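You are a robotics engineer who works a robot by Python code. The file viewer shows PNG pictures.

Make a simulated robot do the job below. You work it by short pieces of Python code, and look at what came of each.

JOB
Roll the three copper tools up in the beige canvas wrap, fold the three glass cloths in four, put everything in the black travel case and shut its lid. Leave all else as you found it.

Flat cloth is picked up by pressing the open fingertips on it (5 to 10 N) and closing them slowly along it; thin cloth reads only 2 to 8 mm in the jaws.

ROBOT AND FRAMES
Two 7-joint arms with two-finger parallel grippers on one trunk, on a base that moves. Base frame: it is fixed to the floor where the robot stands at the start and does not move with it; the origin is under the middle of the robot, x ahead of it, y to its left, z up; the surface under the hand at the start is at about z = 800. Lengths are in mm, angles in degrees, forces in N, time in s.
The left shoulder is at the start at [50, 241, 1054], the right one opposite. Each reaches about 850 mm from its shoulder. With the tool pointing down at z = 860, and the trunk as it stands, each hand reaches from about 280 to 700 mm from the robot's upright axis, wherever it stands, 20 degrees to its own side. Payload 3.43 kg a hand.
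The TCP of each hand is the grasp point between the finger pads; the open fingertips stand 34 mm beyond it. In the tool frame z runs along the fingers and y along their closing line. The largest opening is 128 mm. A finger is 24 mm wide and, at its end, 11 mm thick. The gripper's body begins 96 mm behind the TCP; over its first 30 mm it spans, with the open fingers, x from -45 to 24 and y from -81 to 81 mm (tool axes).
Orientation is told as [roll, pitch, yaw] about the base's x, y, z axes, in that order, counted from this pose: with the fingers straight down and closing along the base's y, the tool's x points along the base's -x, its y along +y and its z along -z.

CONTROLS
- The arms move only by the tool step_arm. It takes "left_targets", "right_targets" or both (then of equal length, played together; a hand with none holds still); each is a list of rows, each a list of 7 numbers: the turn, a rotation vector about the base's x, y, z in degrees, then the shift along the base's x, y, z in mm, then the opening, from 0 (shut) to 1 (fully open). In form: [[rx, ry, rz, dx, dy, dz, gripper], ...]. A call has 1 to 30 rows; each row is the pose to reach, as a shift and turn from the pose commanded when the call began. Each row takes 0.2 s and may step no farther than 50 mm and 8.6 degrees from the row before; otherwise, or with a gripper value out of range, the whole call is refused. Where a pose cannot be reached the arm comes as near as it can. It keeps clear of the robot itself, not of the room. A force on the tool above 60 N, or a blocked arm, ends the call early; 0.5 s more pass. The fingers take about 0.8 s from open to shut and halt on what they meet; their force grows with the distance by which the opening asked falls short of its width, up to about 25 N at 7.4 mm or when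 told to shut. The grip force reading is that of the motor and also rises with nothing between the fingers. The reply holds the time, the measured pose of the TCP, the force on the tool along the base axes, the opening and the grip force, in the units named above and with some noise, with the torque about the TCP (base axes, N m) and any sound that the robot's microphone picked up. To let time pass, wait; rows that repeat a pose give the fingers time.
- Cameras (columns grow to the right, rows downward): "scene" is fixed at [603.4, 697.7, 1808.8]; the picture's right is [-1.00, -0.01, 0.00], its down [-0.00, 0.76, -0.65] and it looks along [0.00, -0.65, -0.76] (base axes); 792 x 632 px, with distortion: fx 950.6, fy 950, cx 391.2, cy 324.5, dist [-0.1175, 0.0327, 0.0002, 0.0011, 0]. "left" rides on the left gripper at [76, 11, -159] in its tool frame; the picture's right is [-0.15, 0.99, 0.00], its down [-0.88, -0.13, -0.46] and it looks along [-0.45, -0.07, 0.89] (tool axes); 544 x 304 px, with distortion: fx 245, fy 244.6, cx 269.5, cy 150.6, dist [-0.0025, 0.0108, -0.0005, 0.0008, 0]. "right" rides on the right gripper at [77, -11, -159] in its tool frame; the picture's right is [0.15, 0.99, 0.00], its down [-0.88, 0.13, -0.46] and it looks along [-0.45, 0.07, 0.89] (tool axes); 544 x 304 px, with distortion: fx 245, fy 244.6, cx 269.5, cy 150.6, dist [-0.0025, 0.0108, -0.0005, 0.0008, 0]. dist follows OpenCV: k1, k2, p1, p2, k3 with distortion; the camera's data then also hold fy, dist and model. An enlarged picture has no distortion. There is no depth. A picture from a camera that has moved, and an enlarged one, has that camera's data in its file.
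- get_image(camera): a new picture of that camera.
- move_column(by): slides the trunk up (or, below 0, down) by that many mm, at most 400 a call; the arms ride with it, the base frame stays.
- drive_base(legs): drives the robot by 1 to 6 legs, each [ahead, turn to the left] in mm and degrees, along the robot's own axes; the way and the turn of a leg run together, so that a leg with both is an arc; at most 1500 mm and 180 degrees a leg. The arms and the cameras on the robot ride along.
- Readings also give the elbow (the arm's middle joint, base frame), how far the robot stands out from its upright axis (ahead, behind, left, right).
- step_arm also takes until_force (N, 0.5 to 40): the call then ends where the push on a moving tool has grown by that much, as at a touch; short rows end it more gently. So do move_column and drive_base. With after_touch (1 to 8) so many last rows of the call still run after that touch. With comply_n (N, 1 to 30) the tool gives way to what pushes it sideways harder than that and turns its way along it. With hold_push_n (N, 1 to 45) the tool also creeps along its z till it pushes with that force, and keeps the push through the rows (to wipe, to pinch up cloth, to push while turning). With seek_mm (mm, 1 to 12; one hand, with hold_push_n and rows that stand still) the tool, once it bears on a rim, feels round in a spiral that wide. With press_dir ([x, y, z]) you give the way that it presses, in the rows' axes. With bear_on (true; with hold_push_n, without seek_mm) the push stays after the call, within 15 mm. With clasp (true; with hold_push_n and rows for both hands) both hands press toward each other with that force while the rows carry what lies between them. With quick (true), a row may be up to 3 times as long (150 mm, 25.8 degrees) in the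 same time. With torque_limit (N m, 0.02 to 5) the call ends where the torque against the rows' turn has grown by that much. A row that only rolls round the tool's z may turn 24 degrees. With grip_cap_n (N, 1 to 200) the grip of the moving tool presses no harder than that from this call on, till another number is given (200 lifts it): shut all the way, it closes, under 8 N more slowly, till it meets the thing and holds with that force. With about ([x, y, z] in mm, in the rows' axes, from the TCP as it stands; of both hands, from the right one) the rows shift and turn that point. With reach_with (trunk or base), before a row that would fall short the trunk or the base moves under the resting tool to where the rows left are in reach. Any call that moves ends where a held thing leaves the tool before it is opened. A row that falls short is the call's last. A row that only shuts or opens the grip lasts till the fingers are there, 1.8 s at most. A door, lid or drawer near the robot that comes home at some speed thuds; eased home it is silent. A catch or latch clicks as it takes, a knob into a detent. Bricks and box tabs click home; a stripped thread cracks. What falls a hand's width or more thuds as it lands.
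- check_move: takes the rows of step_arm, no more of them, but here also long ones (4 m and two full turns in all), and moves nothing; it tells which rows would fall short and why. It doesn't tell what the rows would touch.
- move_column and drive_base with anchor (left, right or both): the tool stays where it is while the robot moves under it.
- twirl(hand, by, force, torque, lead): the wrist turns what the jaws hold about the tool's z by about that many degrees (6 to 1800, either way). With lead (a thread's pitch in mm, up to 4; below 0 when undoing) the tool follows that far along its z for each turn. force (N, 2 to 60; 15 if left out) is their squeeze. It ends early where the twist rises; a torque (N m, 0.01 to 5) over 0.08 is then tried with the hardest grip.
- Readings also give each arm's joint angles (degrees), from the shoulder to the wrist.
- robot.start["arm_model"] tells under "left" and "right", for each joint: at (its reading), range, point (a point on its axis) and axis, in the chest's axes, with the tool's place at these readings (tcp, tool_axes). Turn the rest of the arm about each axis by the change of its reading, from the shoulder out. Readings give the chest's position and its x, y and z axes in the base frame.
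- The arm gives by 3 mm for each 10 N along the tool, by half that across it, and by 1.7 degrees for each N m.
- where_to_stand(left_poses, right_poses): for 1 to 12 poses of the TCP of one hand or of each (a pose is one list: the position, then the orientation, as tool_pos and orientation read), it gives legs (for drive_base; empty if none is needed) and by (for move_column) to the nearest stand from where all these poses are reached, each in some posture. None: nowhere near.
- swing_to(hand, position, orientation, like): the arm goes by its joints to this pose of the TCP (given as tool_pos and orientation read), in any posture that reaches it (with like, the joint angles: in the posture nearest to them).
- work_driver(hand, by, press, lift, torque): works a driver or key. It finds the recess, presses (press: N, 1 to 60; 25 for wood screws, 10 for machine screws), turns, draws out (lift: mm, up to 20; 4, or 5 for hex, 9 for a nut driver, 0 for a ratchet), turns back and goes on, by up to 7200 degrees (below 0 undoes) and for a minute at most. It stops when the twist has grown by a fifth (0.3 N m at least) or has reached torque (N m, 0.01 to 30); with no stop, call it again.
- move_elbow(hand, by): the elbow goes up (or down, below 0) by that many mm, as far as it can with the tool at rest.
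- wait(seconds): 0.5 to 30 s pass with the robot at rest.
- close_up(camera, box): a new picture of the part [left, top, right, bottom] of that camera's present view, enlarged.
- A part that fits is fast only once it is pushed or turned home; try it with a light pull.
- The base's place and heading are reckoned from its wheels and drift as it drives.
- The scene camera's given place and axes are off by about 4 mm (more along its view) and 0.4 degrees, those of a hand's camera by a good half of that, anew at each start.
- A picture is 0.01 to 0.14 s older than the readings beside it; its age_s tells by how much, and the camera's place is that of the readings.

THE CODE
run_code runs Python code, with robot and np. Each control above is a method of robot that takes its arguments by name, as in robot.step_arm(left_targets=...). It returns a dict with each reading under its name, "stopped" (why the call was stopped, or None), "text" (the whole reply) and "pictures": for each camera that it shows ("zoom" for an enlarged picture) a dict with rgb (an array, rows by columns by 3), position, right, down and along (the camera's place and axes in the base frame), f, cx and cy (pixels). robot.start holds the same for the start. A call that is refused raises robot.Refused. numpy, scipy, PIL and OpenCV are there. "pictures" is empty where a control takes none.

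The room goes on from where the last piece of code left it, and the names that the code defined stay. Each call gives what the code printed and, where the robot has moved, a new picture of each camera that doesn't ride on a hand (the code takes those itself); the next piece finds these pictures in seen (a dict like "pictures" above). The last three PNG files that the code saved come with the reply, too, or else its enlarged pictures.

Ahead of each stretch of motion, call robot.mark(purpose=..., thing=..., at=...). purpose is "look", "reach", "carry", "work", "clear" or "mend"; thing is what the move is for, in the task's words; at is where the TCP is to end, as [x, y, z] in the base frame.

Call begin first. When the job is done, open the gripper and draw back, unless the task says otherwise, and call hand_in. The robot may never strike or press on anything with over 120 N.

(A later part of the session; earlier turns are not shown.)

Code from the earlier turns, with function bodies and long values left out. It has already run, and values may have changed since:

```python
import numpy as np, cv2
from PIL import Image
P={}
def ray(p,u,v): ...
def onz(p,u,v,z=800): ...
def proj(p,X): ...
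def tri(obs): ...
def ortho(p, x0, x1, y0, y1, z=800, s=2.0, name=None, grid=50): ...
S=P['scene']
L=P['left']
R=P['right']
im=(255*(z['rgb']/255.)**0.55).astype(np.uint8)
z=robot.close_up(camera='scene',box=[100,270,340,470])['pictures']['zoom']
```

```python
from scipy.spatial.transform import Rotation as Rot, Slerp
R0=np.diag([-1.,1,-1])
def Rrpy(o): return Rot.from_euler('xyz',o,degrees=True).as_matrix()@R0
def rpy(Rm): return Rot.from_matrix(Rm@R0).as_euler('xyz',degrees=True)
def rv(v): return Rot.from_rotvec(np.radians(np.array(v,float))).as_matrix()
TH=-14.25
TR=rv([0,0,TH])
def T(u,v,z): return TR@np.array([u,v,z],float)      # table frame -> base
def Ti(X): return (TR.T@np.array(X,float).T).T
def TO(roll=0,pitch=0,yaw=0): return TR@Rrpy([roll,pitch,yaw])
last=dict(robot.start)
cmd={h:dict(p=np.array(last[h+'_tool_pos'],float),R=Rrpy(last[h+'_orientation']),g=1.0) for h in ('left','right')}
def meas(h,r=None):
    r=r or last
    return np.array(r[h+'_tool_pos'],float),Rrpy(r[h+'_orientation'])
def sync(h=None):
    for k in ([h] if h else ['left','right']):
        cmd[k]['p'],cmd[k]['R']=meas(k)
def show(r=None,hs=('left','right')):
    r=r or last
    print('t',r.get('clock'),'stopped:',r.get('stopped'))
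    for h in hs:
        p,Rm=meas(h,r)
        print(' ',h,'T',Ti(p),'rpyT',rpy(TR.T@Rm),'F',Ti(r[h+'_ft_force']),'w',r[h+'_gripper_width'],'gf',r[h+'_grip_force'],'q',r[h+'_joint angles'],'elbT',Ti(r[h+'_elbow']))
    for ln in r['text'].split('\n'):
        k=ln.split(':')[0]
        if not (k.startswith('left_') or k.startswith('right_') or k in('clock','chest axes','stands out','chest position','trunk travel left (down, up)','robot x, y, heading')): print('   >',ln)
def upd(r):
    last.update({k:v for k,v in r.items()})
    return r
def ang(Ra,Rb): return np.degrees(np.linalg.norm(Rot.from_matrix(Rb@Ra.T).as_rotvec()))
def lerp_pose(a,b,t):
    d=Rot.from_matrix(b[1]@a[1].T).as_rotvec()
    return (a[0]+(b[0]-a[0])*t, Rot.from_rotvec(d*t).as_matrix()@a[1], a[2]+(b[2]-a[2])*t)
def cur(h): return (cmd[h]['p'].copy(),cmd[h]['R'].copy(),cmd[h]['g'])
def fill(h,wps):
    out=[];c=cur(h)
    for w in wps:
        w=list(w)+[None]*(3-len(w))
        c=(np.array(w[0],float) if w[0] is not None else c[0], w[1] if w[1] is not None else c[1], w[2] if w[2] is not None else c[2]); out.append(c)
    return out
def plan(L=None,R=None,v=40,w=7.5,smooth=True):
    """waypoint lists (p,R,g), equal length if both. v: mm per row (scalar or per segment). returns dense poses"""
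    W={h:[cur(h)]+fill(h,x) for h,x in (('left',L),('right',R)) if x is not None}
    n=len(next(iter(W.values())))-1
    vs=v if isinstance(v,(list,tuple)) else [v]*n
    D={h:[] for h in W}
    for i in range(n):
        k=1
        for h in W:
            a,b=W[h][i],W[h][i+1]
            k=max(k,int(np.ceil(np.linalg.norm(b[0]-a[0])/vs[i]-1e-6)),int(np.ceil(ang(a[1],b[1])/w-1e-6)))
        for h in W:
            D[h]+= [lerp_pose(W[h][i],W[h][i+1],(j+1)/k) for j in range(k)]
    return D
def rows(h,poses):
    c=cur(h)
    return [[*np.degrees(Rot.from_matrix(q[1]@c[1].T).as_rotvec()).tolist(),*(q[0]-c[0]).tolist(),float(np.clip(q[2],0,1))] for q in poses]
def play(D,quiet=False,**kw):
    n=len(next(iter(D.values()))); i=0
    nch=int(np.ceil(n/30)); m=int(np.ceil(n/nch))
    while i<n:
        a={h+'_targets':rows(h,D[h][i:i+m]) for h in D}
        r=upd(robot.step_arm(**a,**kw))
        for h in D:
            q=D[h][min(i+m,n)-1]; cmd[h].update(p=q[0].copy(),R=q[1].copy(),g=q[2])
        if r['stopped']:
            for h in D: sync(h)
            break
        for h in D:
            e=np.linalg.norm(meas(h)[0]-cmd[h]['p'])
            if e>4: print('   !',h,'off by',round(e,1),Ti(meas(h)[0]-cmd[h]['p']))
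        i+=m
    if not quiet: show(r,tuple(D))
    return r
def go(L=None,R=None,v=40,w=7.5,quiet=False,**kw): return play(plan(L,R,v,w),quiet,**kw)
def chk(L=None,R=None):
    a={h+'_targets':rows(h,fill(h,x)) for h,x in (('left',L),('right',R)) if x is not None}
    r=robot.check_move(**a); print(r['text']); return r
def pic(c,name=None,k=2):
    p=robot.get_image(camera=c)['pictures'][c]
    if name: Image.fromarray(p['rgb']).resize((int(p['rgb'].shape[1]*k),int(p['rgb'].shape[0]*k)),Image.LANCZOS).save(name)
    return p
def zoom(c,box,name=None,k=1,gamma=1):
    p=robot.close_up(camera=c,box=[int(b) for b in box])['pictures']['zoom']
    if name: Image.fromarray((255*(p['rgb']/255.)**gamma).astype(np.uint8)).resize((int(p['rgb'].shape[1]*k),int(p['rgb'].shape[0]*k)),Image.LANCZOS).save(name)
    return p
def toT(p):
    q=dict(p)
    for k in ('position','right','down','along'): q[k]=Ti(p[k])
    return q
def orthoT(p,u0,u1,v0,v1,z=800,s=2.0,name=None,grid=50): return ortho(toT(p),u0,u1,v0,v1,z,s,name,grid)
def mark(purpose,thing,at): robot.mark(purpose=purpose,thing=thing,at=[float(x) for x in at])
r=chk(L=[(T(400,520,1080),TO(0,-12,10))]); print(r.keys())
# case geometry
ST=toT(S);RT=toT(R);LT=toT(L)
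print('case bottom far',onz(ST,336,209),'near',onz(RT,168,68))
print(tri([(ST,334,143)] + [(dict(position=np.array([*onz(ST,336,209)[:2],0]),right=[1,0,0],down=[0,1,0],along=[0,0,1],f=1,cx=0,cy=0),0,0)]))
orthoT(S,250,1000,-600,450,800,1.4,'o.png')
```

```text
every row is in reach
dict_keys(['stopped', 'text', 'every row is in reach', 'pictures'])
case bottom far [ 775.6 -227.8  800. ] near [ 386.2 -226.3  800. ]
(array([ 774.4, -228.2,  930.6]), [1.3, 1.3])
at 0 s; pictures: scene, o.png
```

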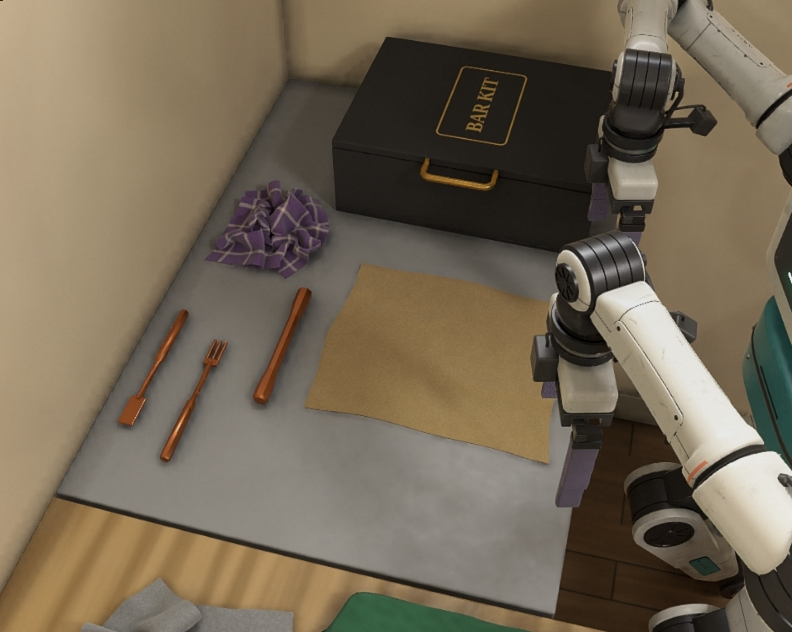

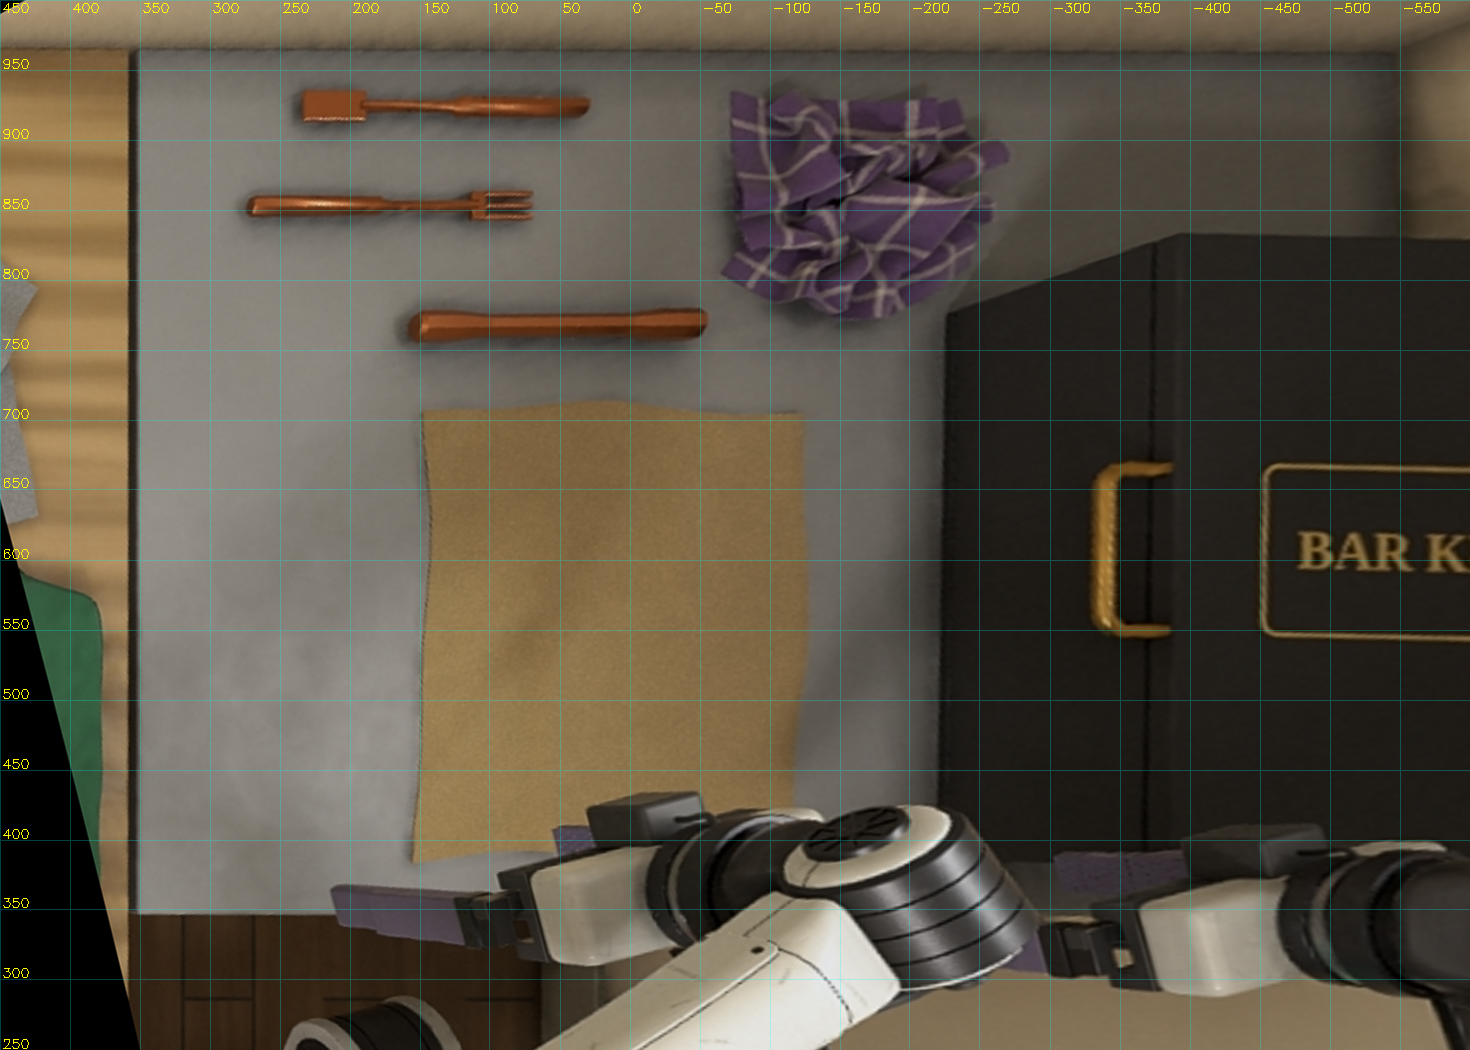

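```python
tgt=T(400,520,1080)
mark('look','glass cloths',tgt)
go(L=[(tgt,TO(0,-12,10))],v=45)
L1=pic('left','l.png',2.5)
orthoT(L1,200,1000,200,1300,800,1.2,'o.png')
```

```text
t 1.9 stopped: None
  left T [ 400.3  520.  1080.3] rpyT [ -0.1 -11.9   9.8] F [ 1.5 -0.2 -1.2] w 128.0 gf 0.1 q [122.8, 54.0, -91.8, 71.4, -82.0, 107.9, -165.7] elbT [  92.2  518.6 1160. ]
   > left joints allow a turn about the tool's z of: [0.0, -340.0]
at 2 s; pictures: scene, l.png, o.png
```

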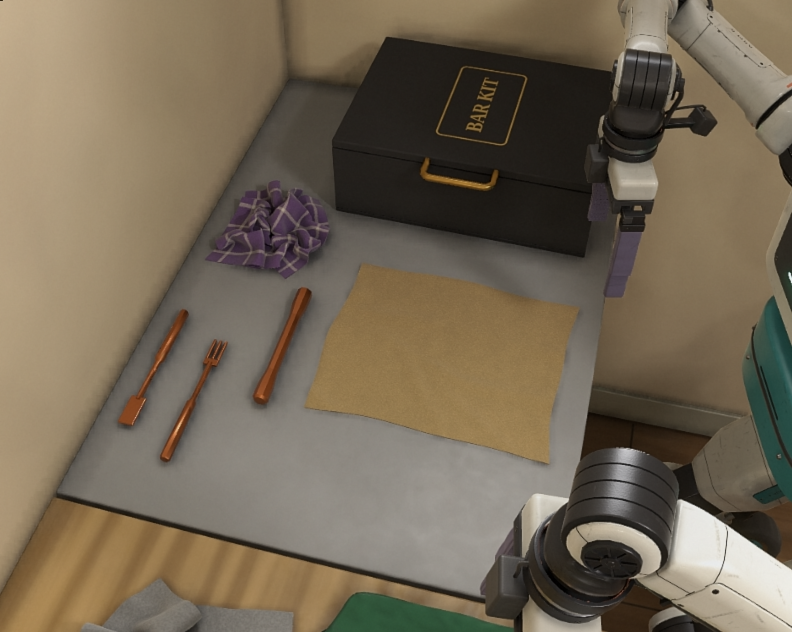

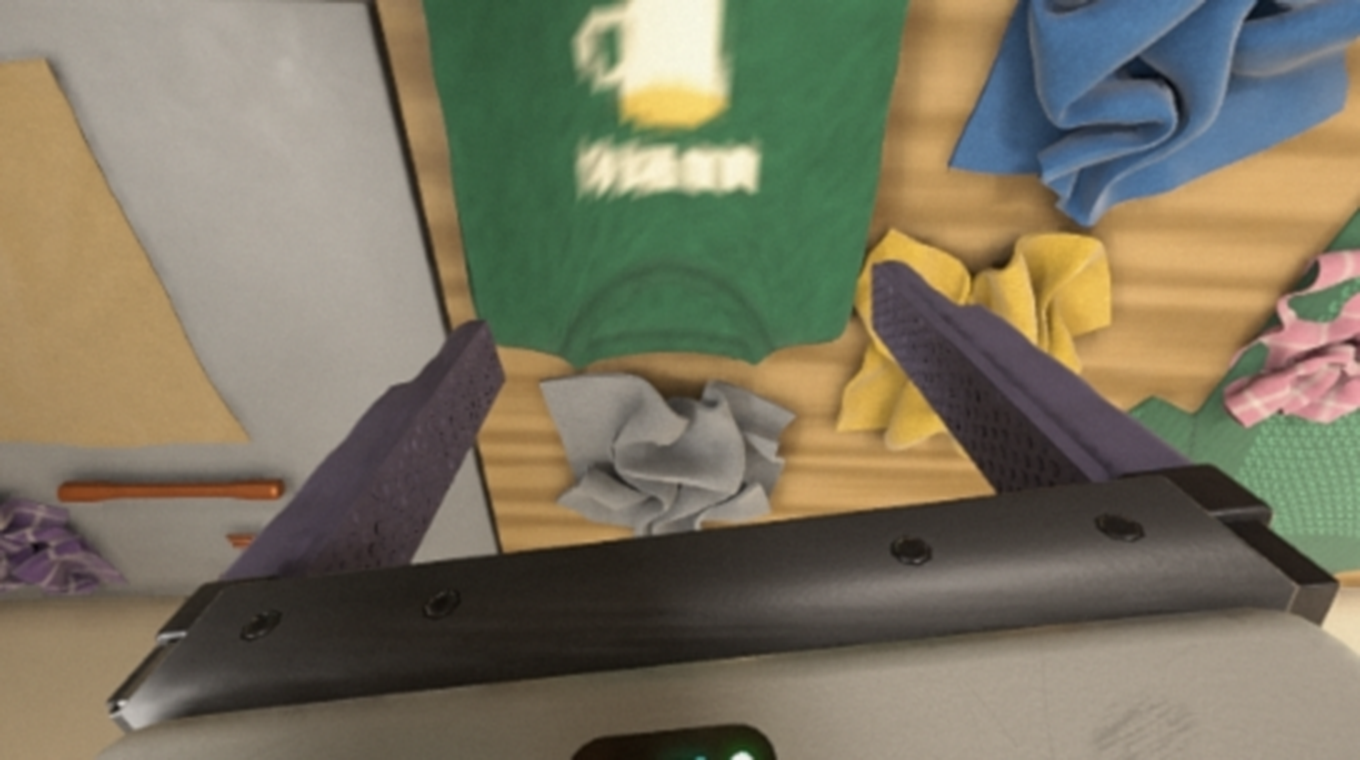

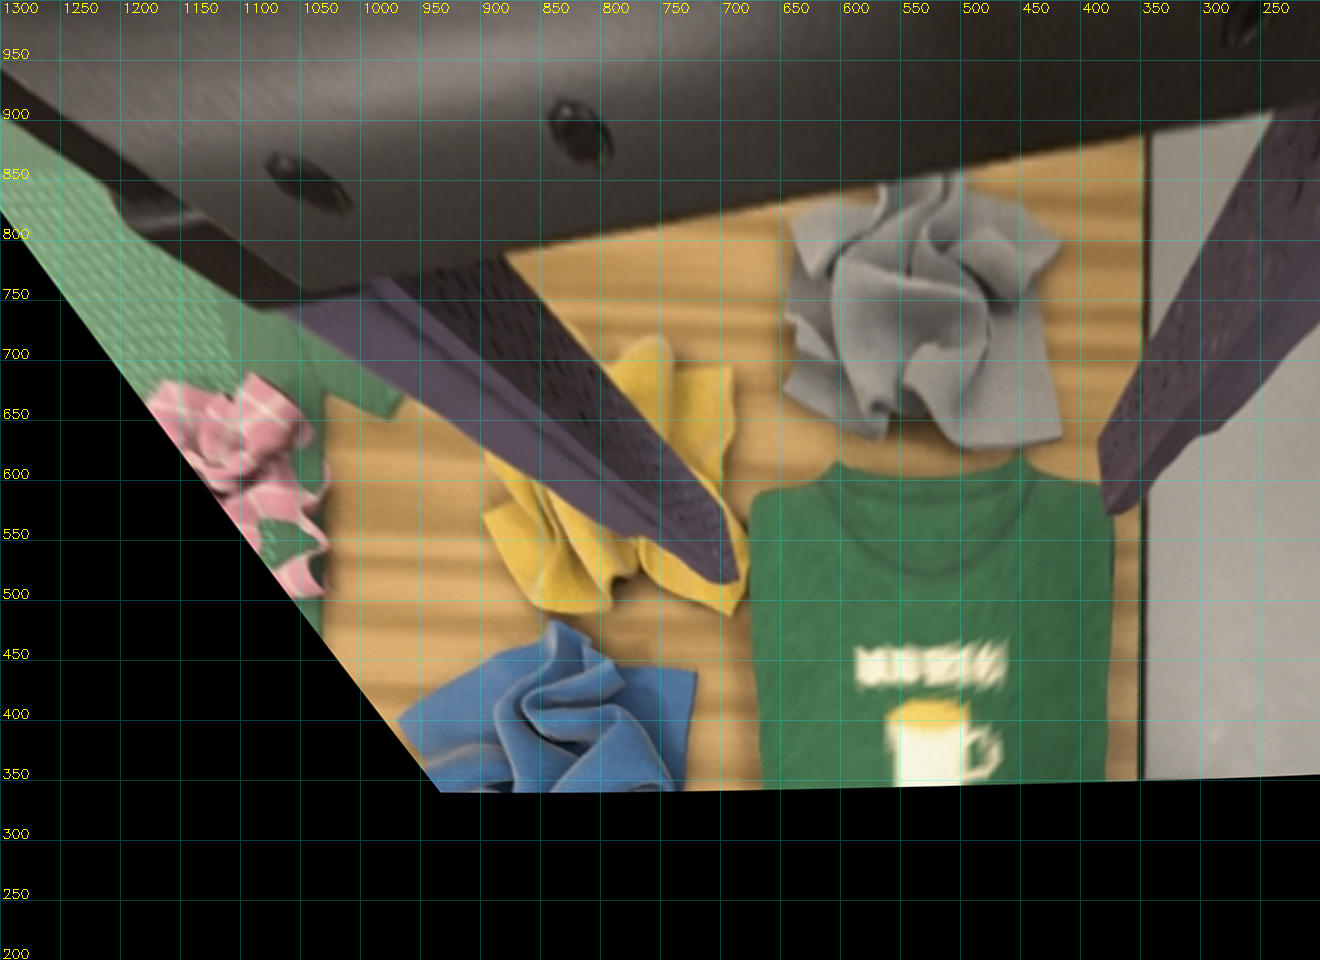

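```python
a=zoom('left',[200,135,340,220]);b=zoom('left',[320,80,470,190]);c=zoom('left',[370,0,544,100]);d=zoom('left',[430,80,544,240])
ims=[np.array(Image.fromarray(x['rgb']).resize((816,460),Image.LANCZOS)) for x in (a,b,c,d)]
Image.fromarray(np.vstack([np.hstack(ims[:2]),np.hstack(ims[2:])])).save('z1.png')
zoom('scene',[70,540,310,632],'z2.png',2)
zoom('scene',[290,340,430,450],'z3.png',1.5)
```

```text
at 2 s; pictures: z1.png, z2.png, z3.png
```

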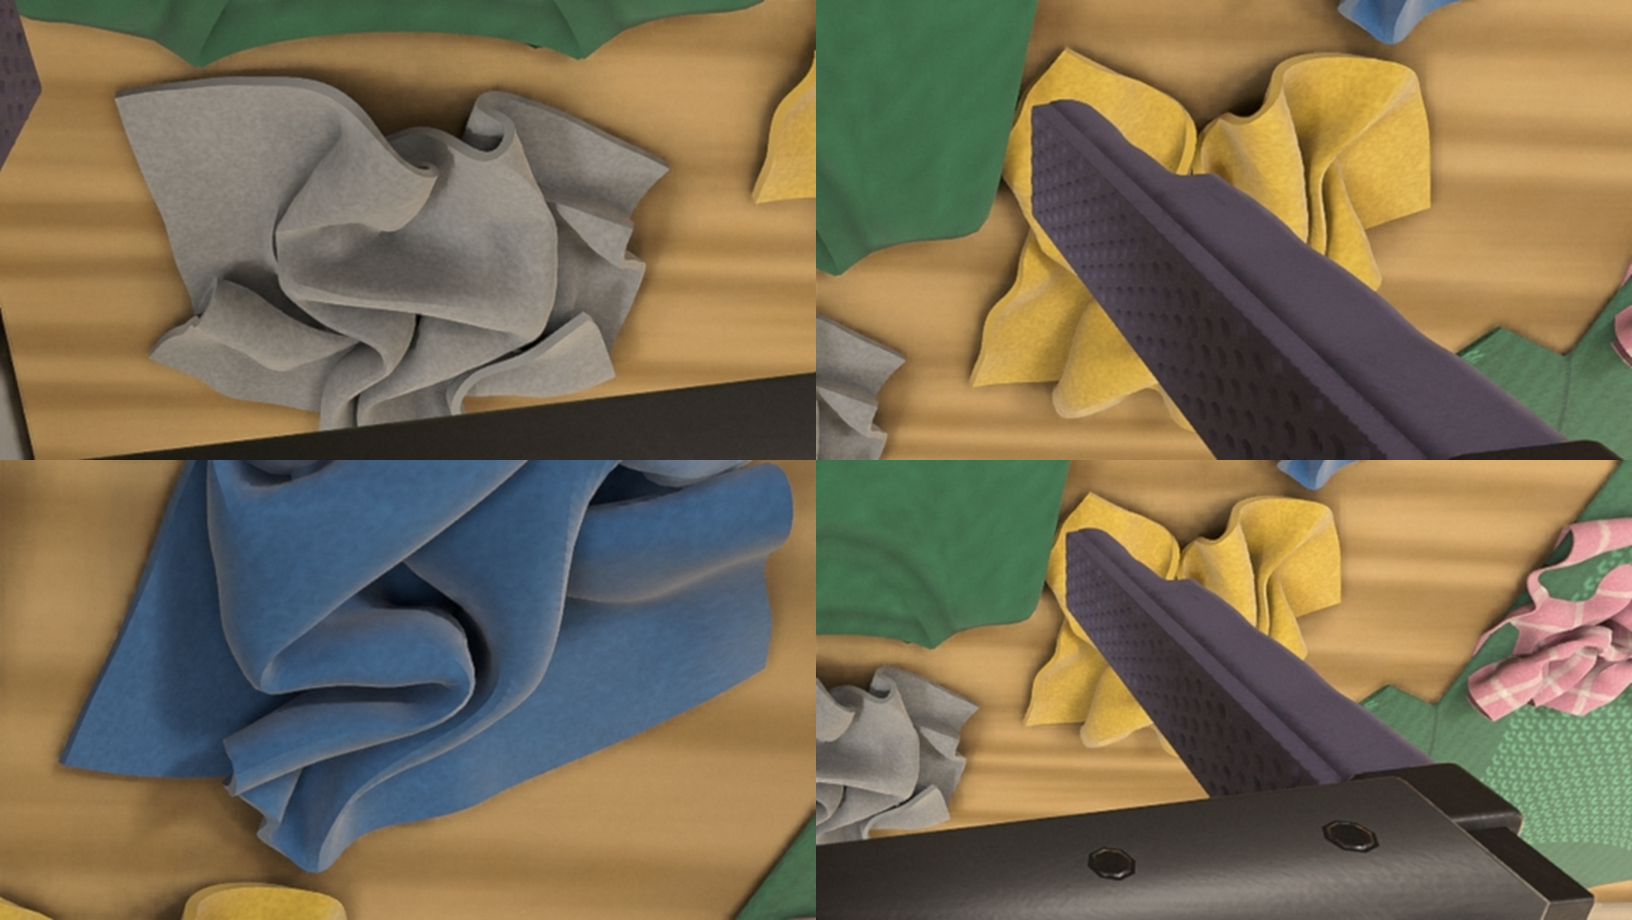

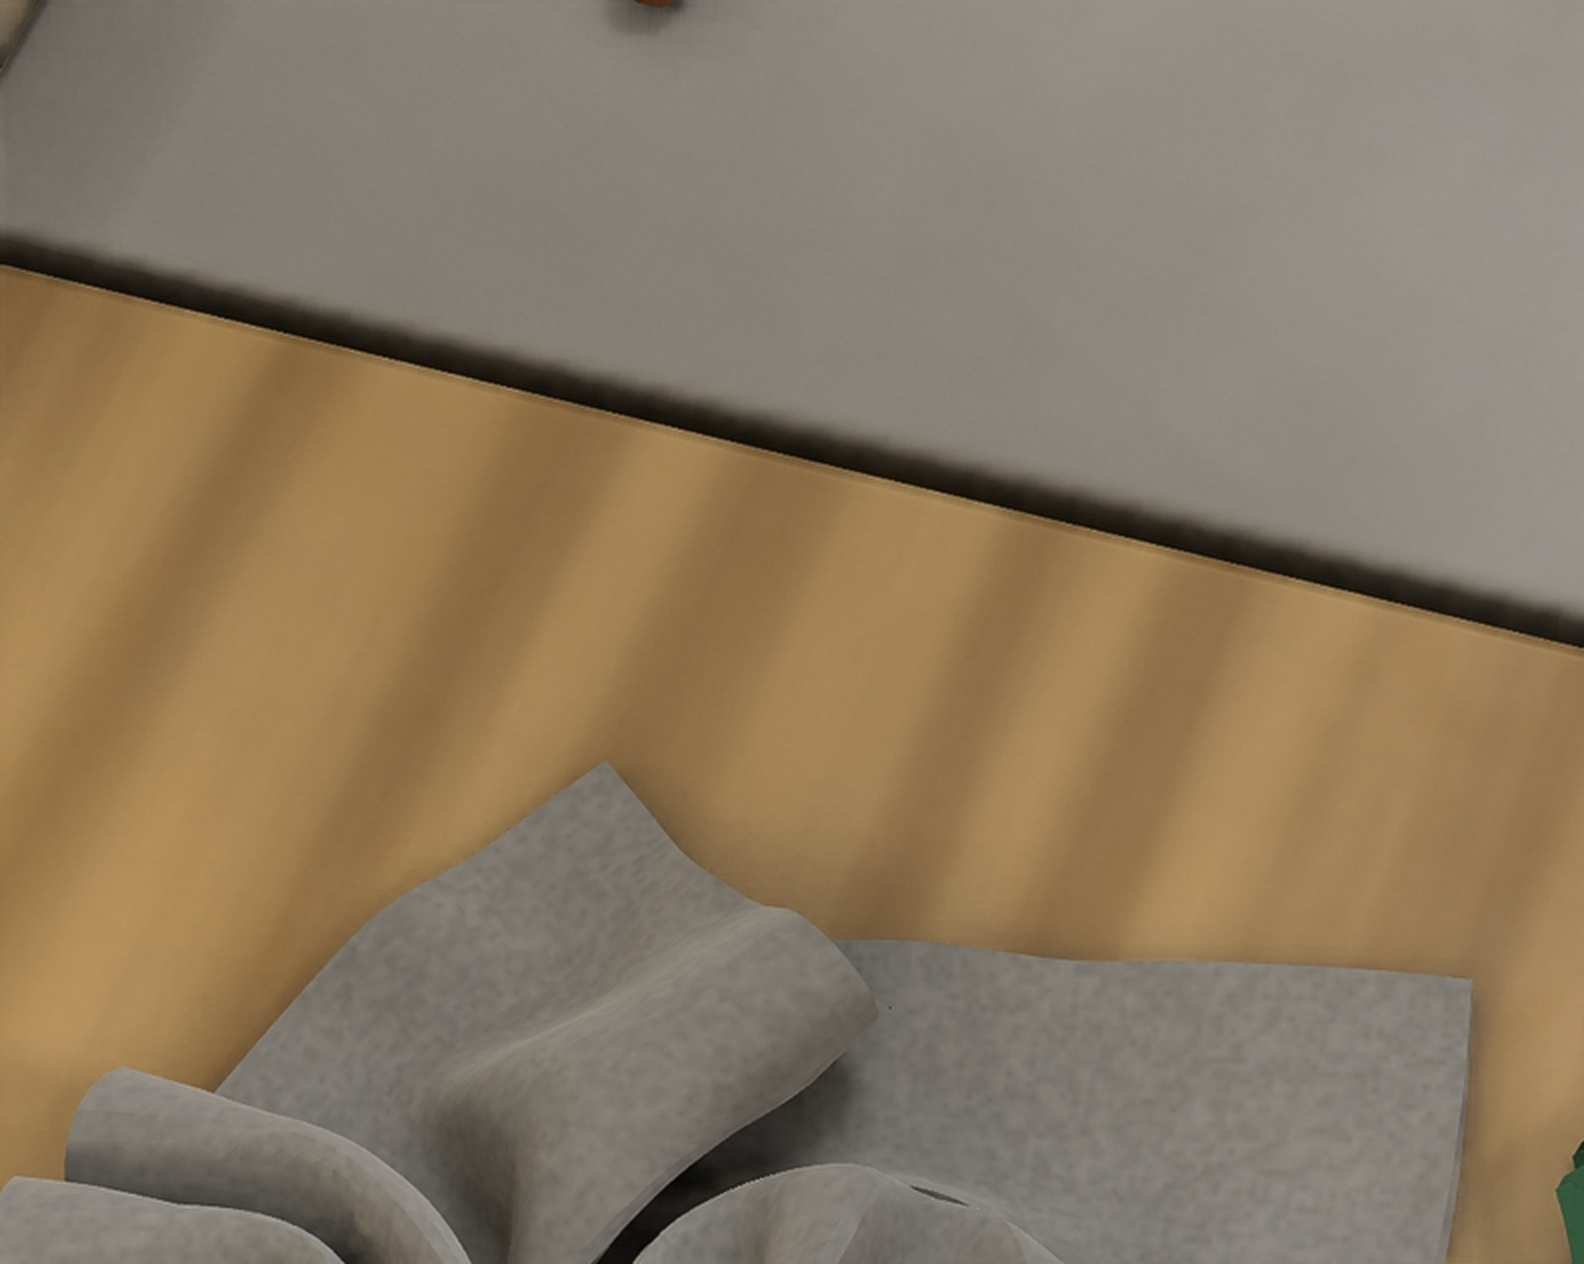

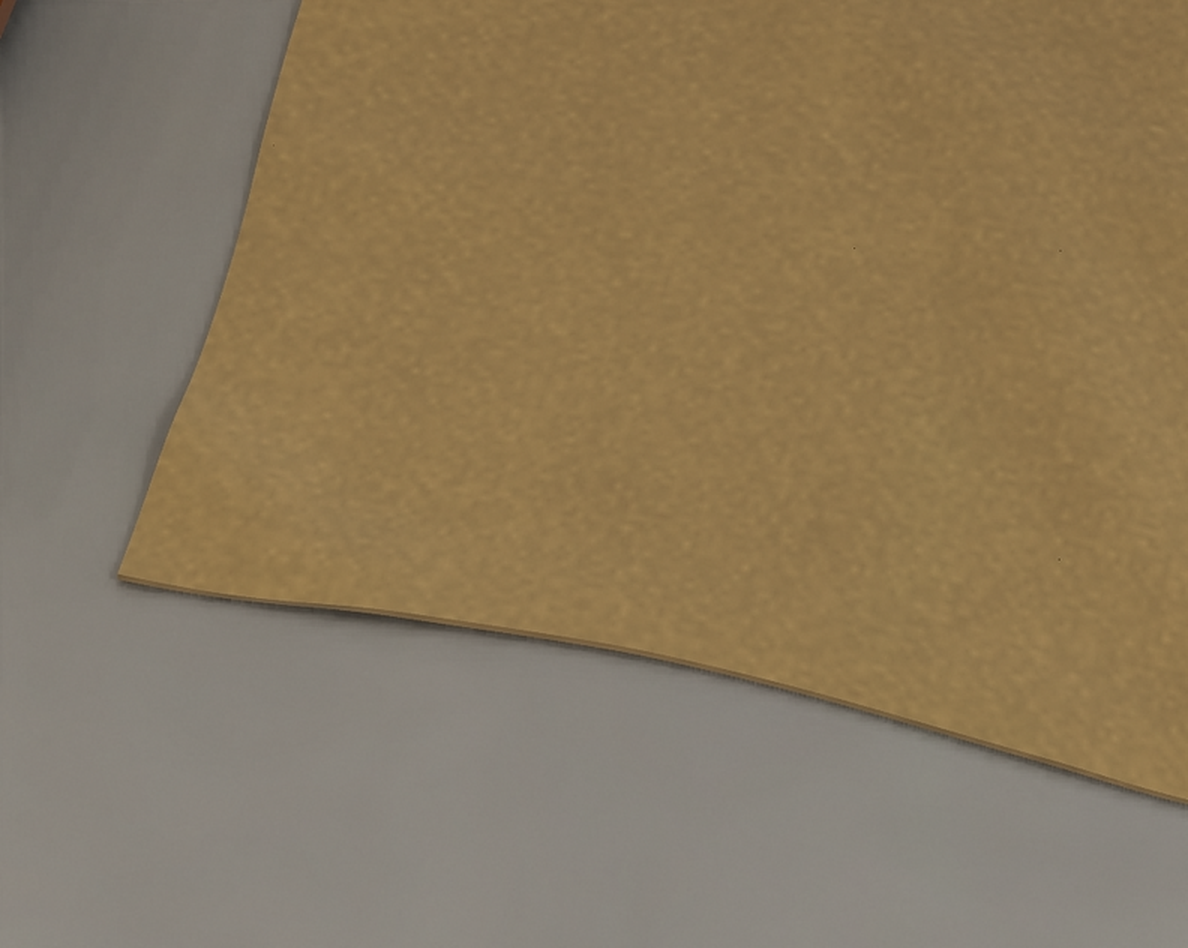

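```python
S1=pic('scene'); ST=toT(S1)
def ony(p,u,v,y):
    o,r=ray(p,u,v); return o+r*(y-o[1])/r[1]
def onx(p,u,v,x):
    o,r=ray(p,u,v); return o+r*(x-o[0])/r[0]
zc=zoom('scene',[320,20,640,276]); zcT=toT(zc)
for n,(u,v),z in [('top far back',(331,94),930.6),('top far front',(69,603),930.6),('bot far',(89,944),800)]:
    print(n,onz(zcT,u/2-.25,v/2-.25,z))
for n,(u,v) in [('seam far',(71,638)),('hroot far',(528,700)),('hroot near',(862,760)),('seam',(1320,857))]:
    print(n,ony(zcT,u/2-.25,v/2-.25,-226))
for n,(u,v) in [('bar far',(535,783)),('bar near',(810,833)),('bar mid top',(670,789)),('bar mid bot',(668,828))]:
    print(n,onz(zcT,u/2-.25,v/2-.25,922))
print('bottom near',onz(ST,584,256))
print('counter corner',onz(RT,508,112),onz(RT,508,112,700))
for uv in [(742,350),(750,430),(765,250),(775,300),(690,470),(740,520),(792,520)]:
    print(uv,[ony(S1,*uv,y) for y in (0,80)])
for uv in [(590,412),(680,430),(740,440)]: print('skirting',onz(ST,*uv,0))
for uv in [(624,485),(712,565)]: print('wheel',[onz(S1,*uv,z) for z in (100,200)])
zoom('scene',[560,200,792,632],'z1.png',2,0.7)
zoom('scene',[400,130,530,220],'z2.png',1.5,0.6)
z=zoom('right',[0,0,272,200],'z3.png',2.5,0.7)
```

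```text
top far back [ 771.5 -524.1  930.6]
top far front [ 777.9 -235.2  930.6]
bot far [ 774.8 -226.2  800. ]
seam far [ 774.8 -226.   925. ]
hroot far [ 632.4 -226.   930.3]
hroot near [ 531.4 -226.   928.5]
seam [ 395.6 -226.   920.8]
bar far [ 623.8 -199.3  922. ]
bar near [ 541.  -197.8  922. ]
bar mid top [ 584.7 -206.7  922. ]
bar mid bot [ 581.6 -189.5  922. ]
bottom near [ 385.4 -222.   800. ]
counter corner [262.5 224.8 800. ] [254.2 330.1 700. ]
(742, 350) [array([195.1,   0. , 956.6]), array([ 241.9,   80. , 1054.3])]
(750, 430) [array([136.8,   0. , 790.9]), array([190.3,  80. , 907.6])]
(765, 250) [array([ 216.8,    0. , 1121.5]), array([ 261.1,   80. , 1200.3])]
(775, 300) [array([ 182.2,    0. , 1044.1]), array([ 230.5,   80. , 1131.8])]
(690, 470) [array([193.3,   0. , 693.8]), array([240.4,  80. , 821.7])]
(740, 520) [array([ 80.9,   0. , 551.3]), array([140.8,  80. , 695.4])]
(792, 520) [array([ -1. ,   0. , 549.1]), array([ 68.3,  80. , 693.5])]
skirting [ 286.7 -540.5    0. ]
skirting [  76.1 -540.9    0. ]
skirting [ -62.8 -546.6    0. ]
wheel [array([ 122.3, -335.6,  100. ]), array([ 150.5, -275.2,  200. ])]
wheel [array([ -27.3, -150.2,  100. ]), array([   9.6, -100.5,  200. ])]
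at 2 s; pictures: z1.png, z2.png, z3.png
```

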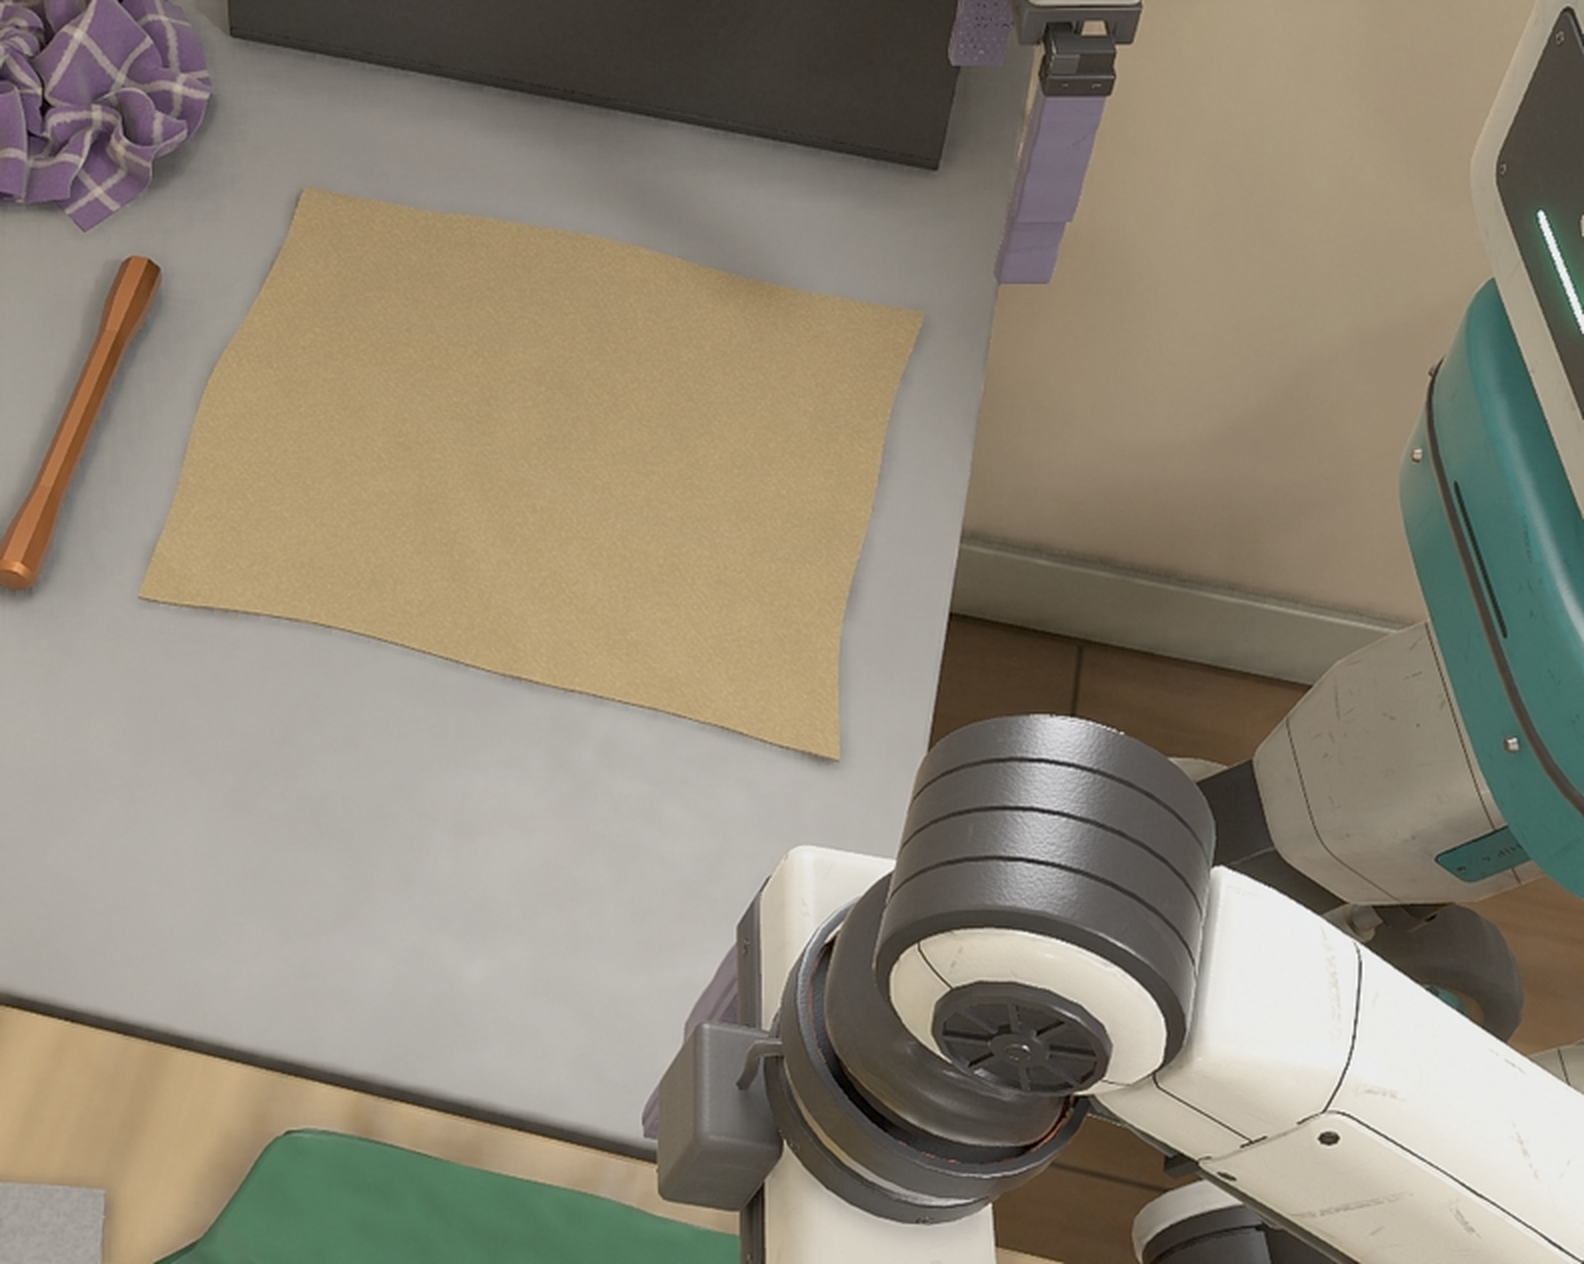

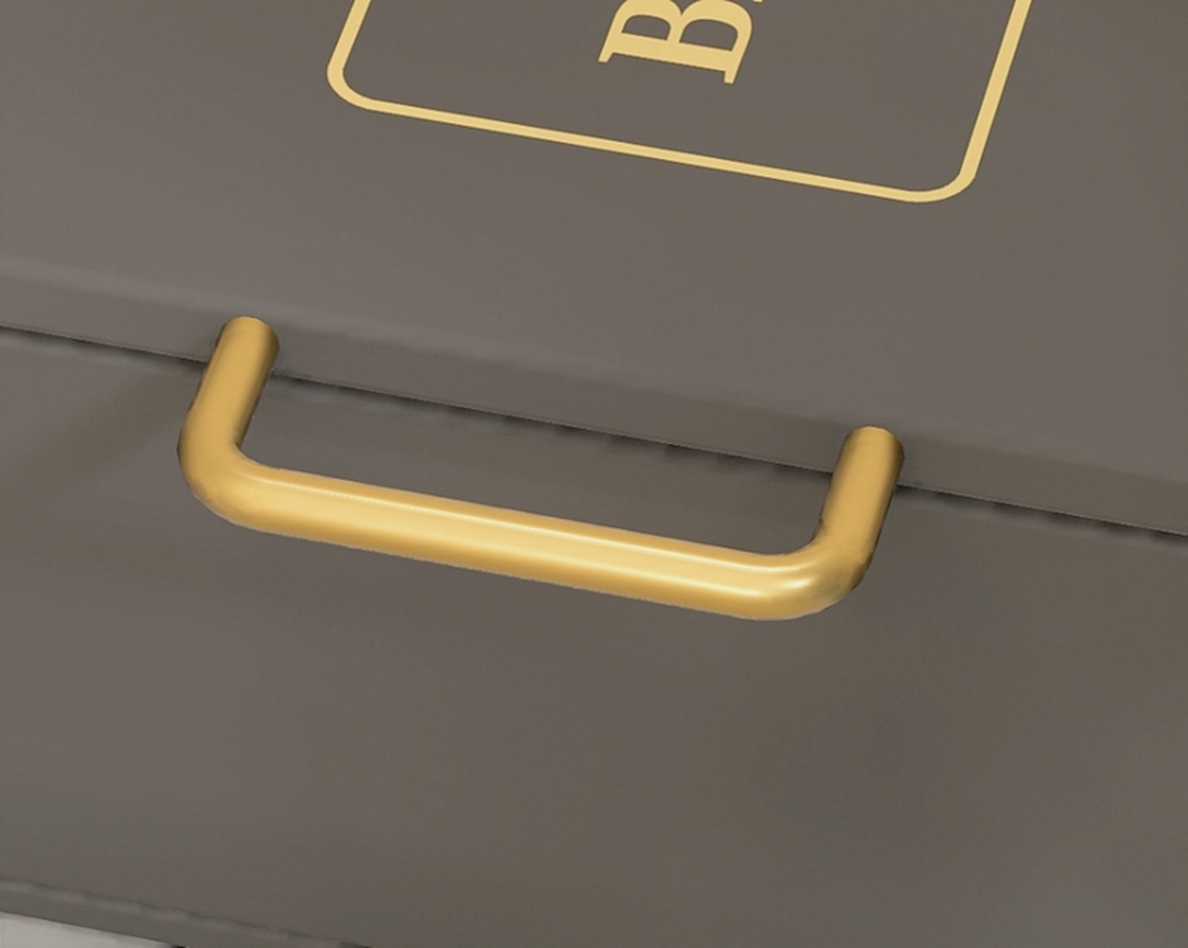

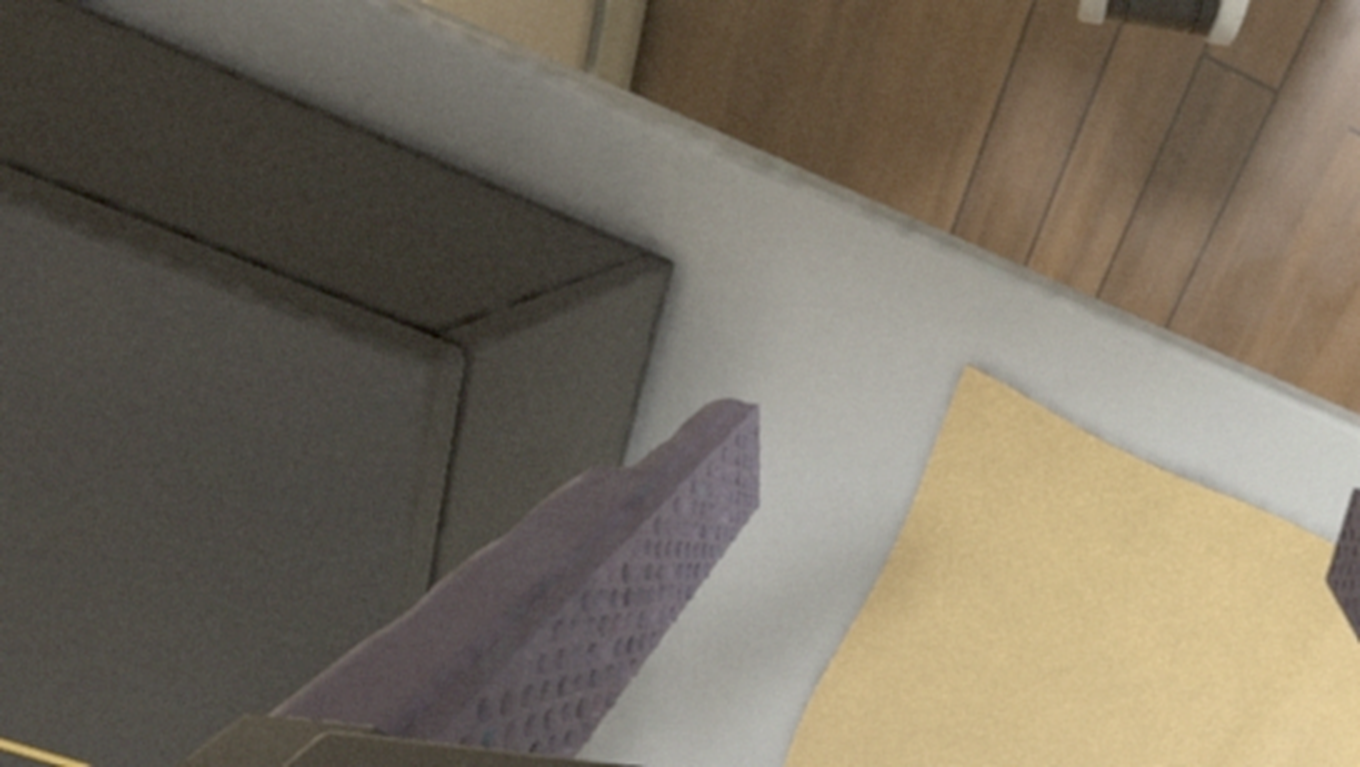

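```python
zb=zoom('scene',[560,200,792,632])
for x in (100,120,140,160,180):
    print(x,[onx(zb,u/2,v/2,x) for u,v in [(1415,455),(1512,745),(1432,372)]])
zh=toT(zoom('scene',[400,130,530,220]))
Rr=toT(pic('right'))
print('top corner',tri([(ST,589,183),(Rr,115,91)]))
for u,v in [(247,335),(875,447)]: print('root',ony(zh,u/1.5,v/1.5,-224.5))
for z in (925,928,931):
    print(z,[onz(zh,u/1.5,v/1.5,z) for u,v in [(260,500),(780,588),(520,545)]])
for uv in [(520,513),(515,577)]: print(onz(zh,uv[0]/1.5,uv[1]/1.5,928))
print('wall corner',onz(ST,289,78), onz(ST,310,82))
print(robot.where_to_stand(left_poses=[[*T(924,90,830),*rpy(TO(20,0,90))]]))
print(robot.where_to_stand(left_poses=[[*T(853,200,830),*rpy(TO(0,-15,0)@rv([0,0,90]))]]))
print(robot.where_to_stand(right_poses=[[*T(853,200,830),*rpy(TO(0,-15,0)@rv([0,0,-90]))]]))
```

```text
100 [array([ 100. , -141.8,  768.3]), array([100. ,  30.7, 774.3]), array([ 100. , -158.8,  811.4])]
120 [array([ 120. , -108.4,  809.6]), array([120. ,  57.2, 815.4]), array([ 120. , -124.8,  851. ])]
140 [array([140. , -75.1, 851. ]), array([140. ,  83.7, 856.5]), array([140. , -90.8, 890.7])]
160 [array([160. , -41.7, 892.3]), array([160. , 110.2, 897.6]), array([160. , -56.7, 930.3])]
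180 [array([180. ,  -8.4, 933.7]), array([180. , 136.7, 938.7]), array([180. , -22.7, 969.9])]
top corner (array([ 393.4, -231.1,  925.3]), [8.5, 8.5])
root [ 631.8 -224.5  931.7]
root [ 531.  -224.5  930.1]
925 [array([ 622.4, -194. ,  925. ]), array([ 539.9, -194. ,  925. ]), array([ 580.9, -193.8,  925. ])]
928 [array([ 621.7, -190.5,  928. ]), array([ 539.5, -190.5,  928. ]), array([ 580.3, -190.3,  928. ])]
931 [array([ 621. , -187.1,  931. ]), array([ 539. , -187.1,  931. ]), array([ 579.7, -186.8,  931. ])]
[ 581.9 -197.7  928. ]
[ 579.5 -182.8  928. ]
wall corner [ 962.1 -547.2  800. ] [ 920.8 -544.5  800. ]
{'stopped': None, 'text': 'legs: [[0.0, -34.5], [1456.2, 0.0], [0.0, 34.5]]\nby: 0.0', 'legs': [[0.0, -34.5], [1456.2, 0.0], [0.0, 34.5]], 'by': 0.0, 'pictures': {}}
{'stopped': None, 'text': 'legs: [[0.0, 26.6], [167.7, 0.0], [0.0, -86.6]]\nby: 0.0', 'legs': [[0.0, 26.6], [167.7, 0.0], [0.0, -86.6]], 'by': 0.0, 'pictures': {}}
{'stopped': None, 'text': 'legs: [[0.0, 45.0], [212.1, 0.0], [0.0, -15.0]]\nby: 0.0', 'legs': [[0.0, 45.0], [212.1, 0.0], [0.0, -15.0]], 'by': 0.0, 'pictures': {}}
at 2 s; pictures: scene, 028_zoom.png, 029_zoom.png
```

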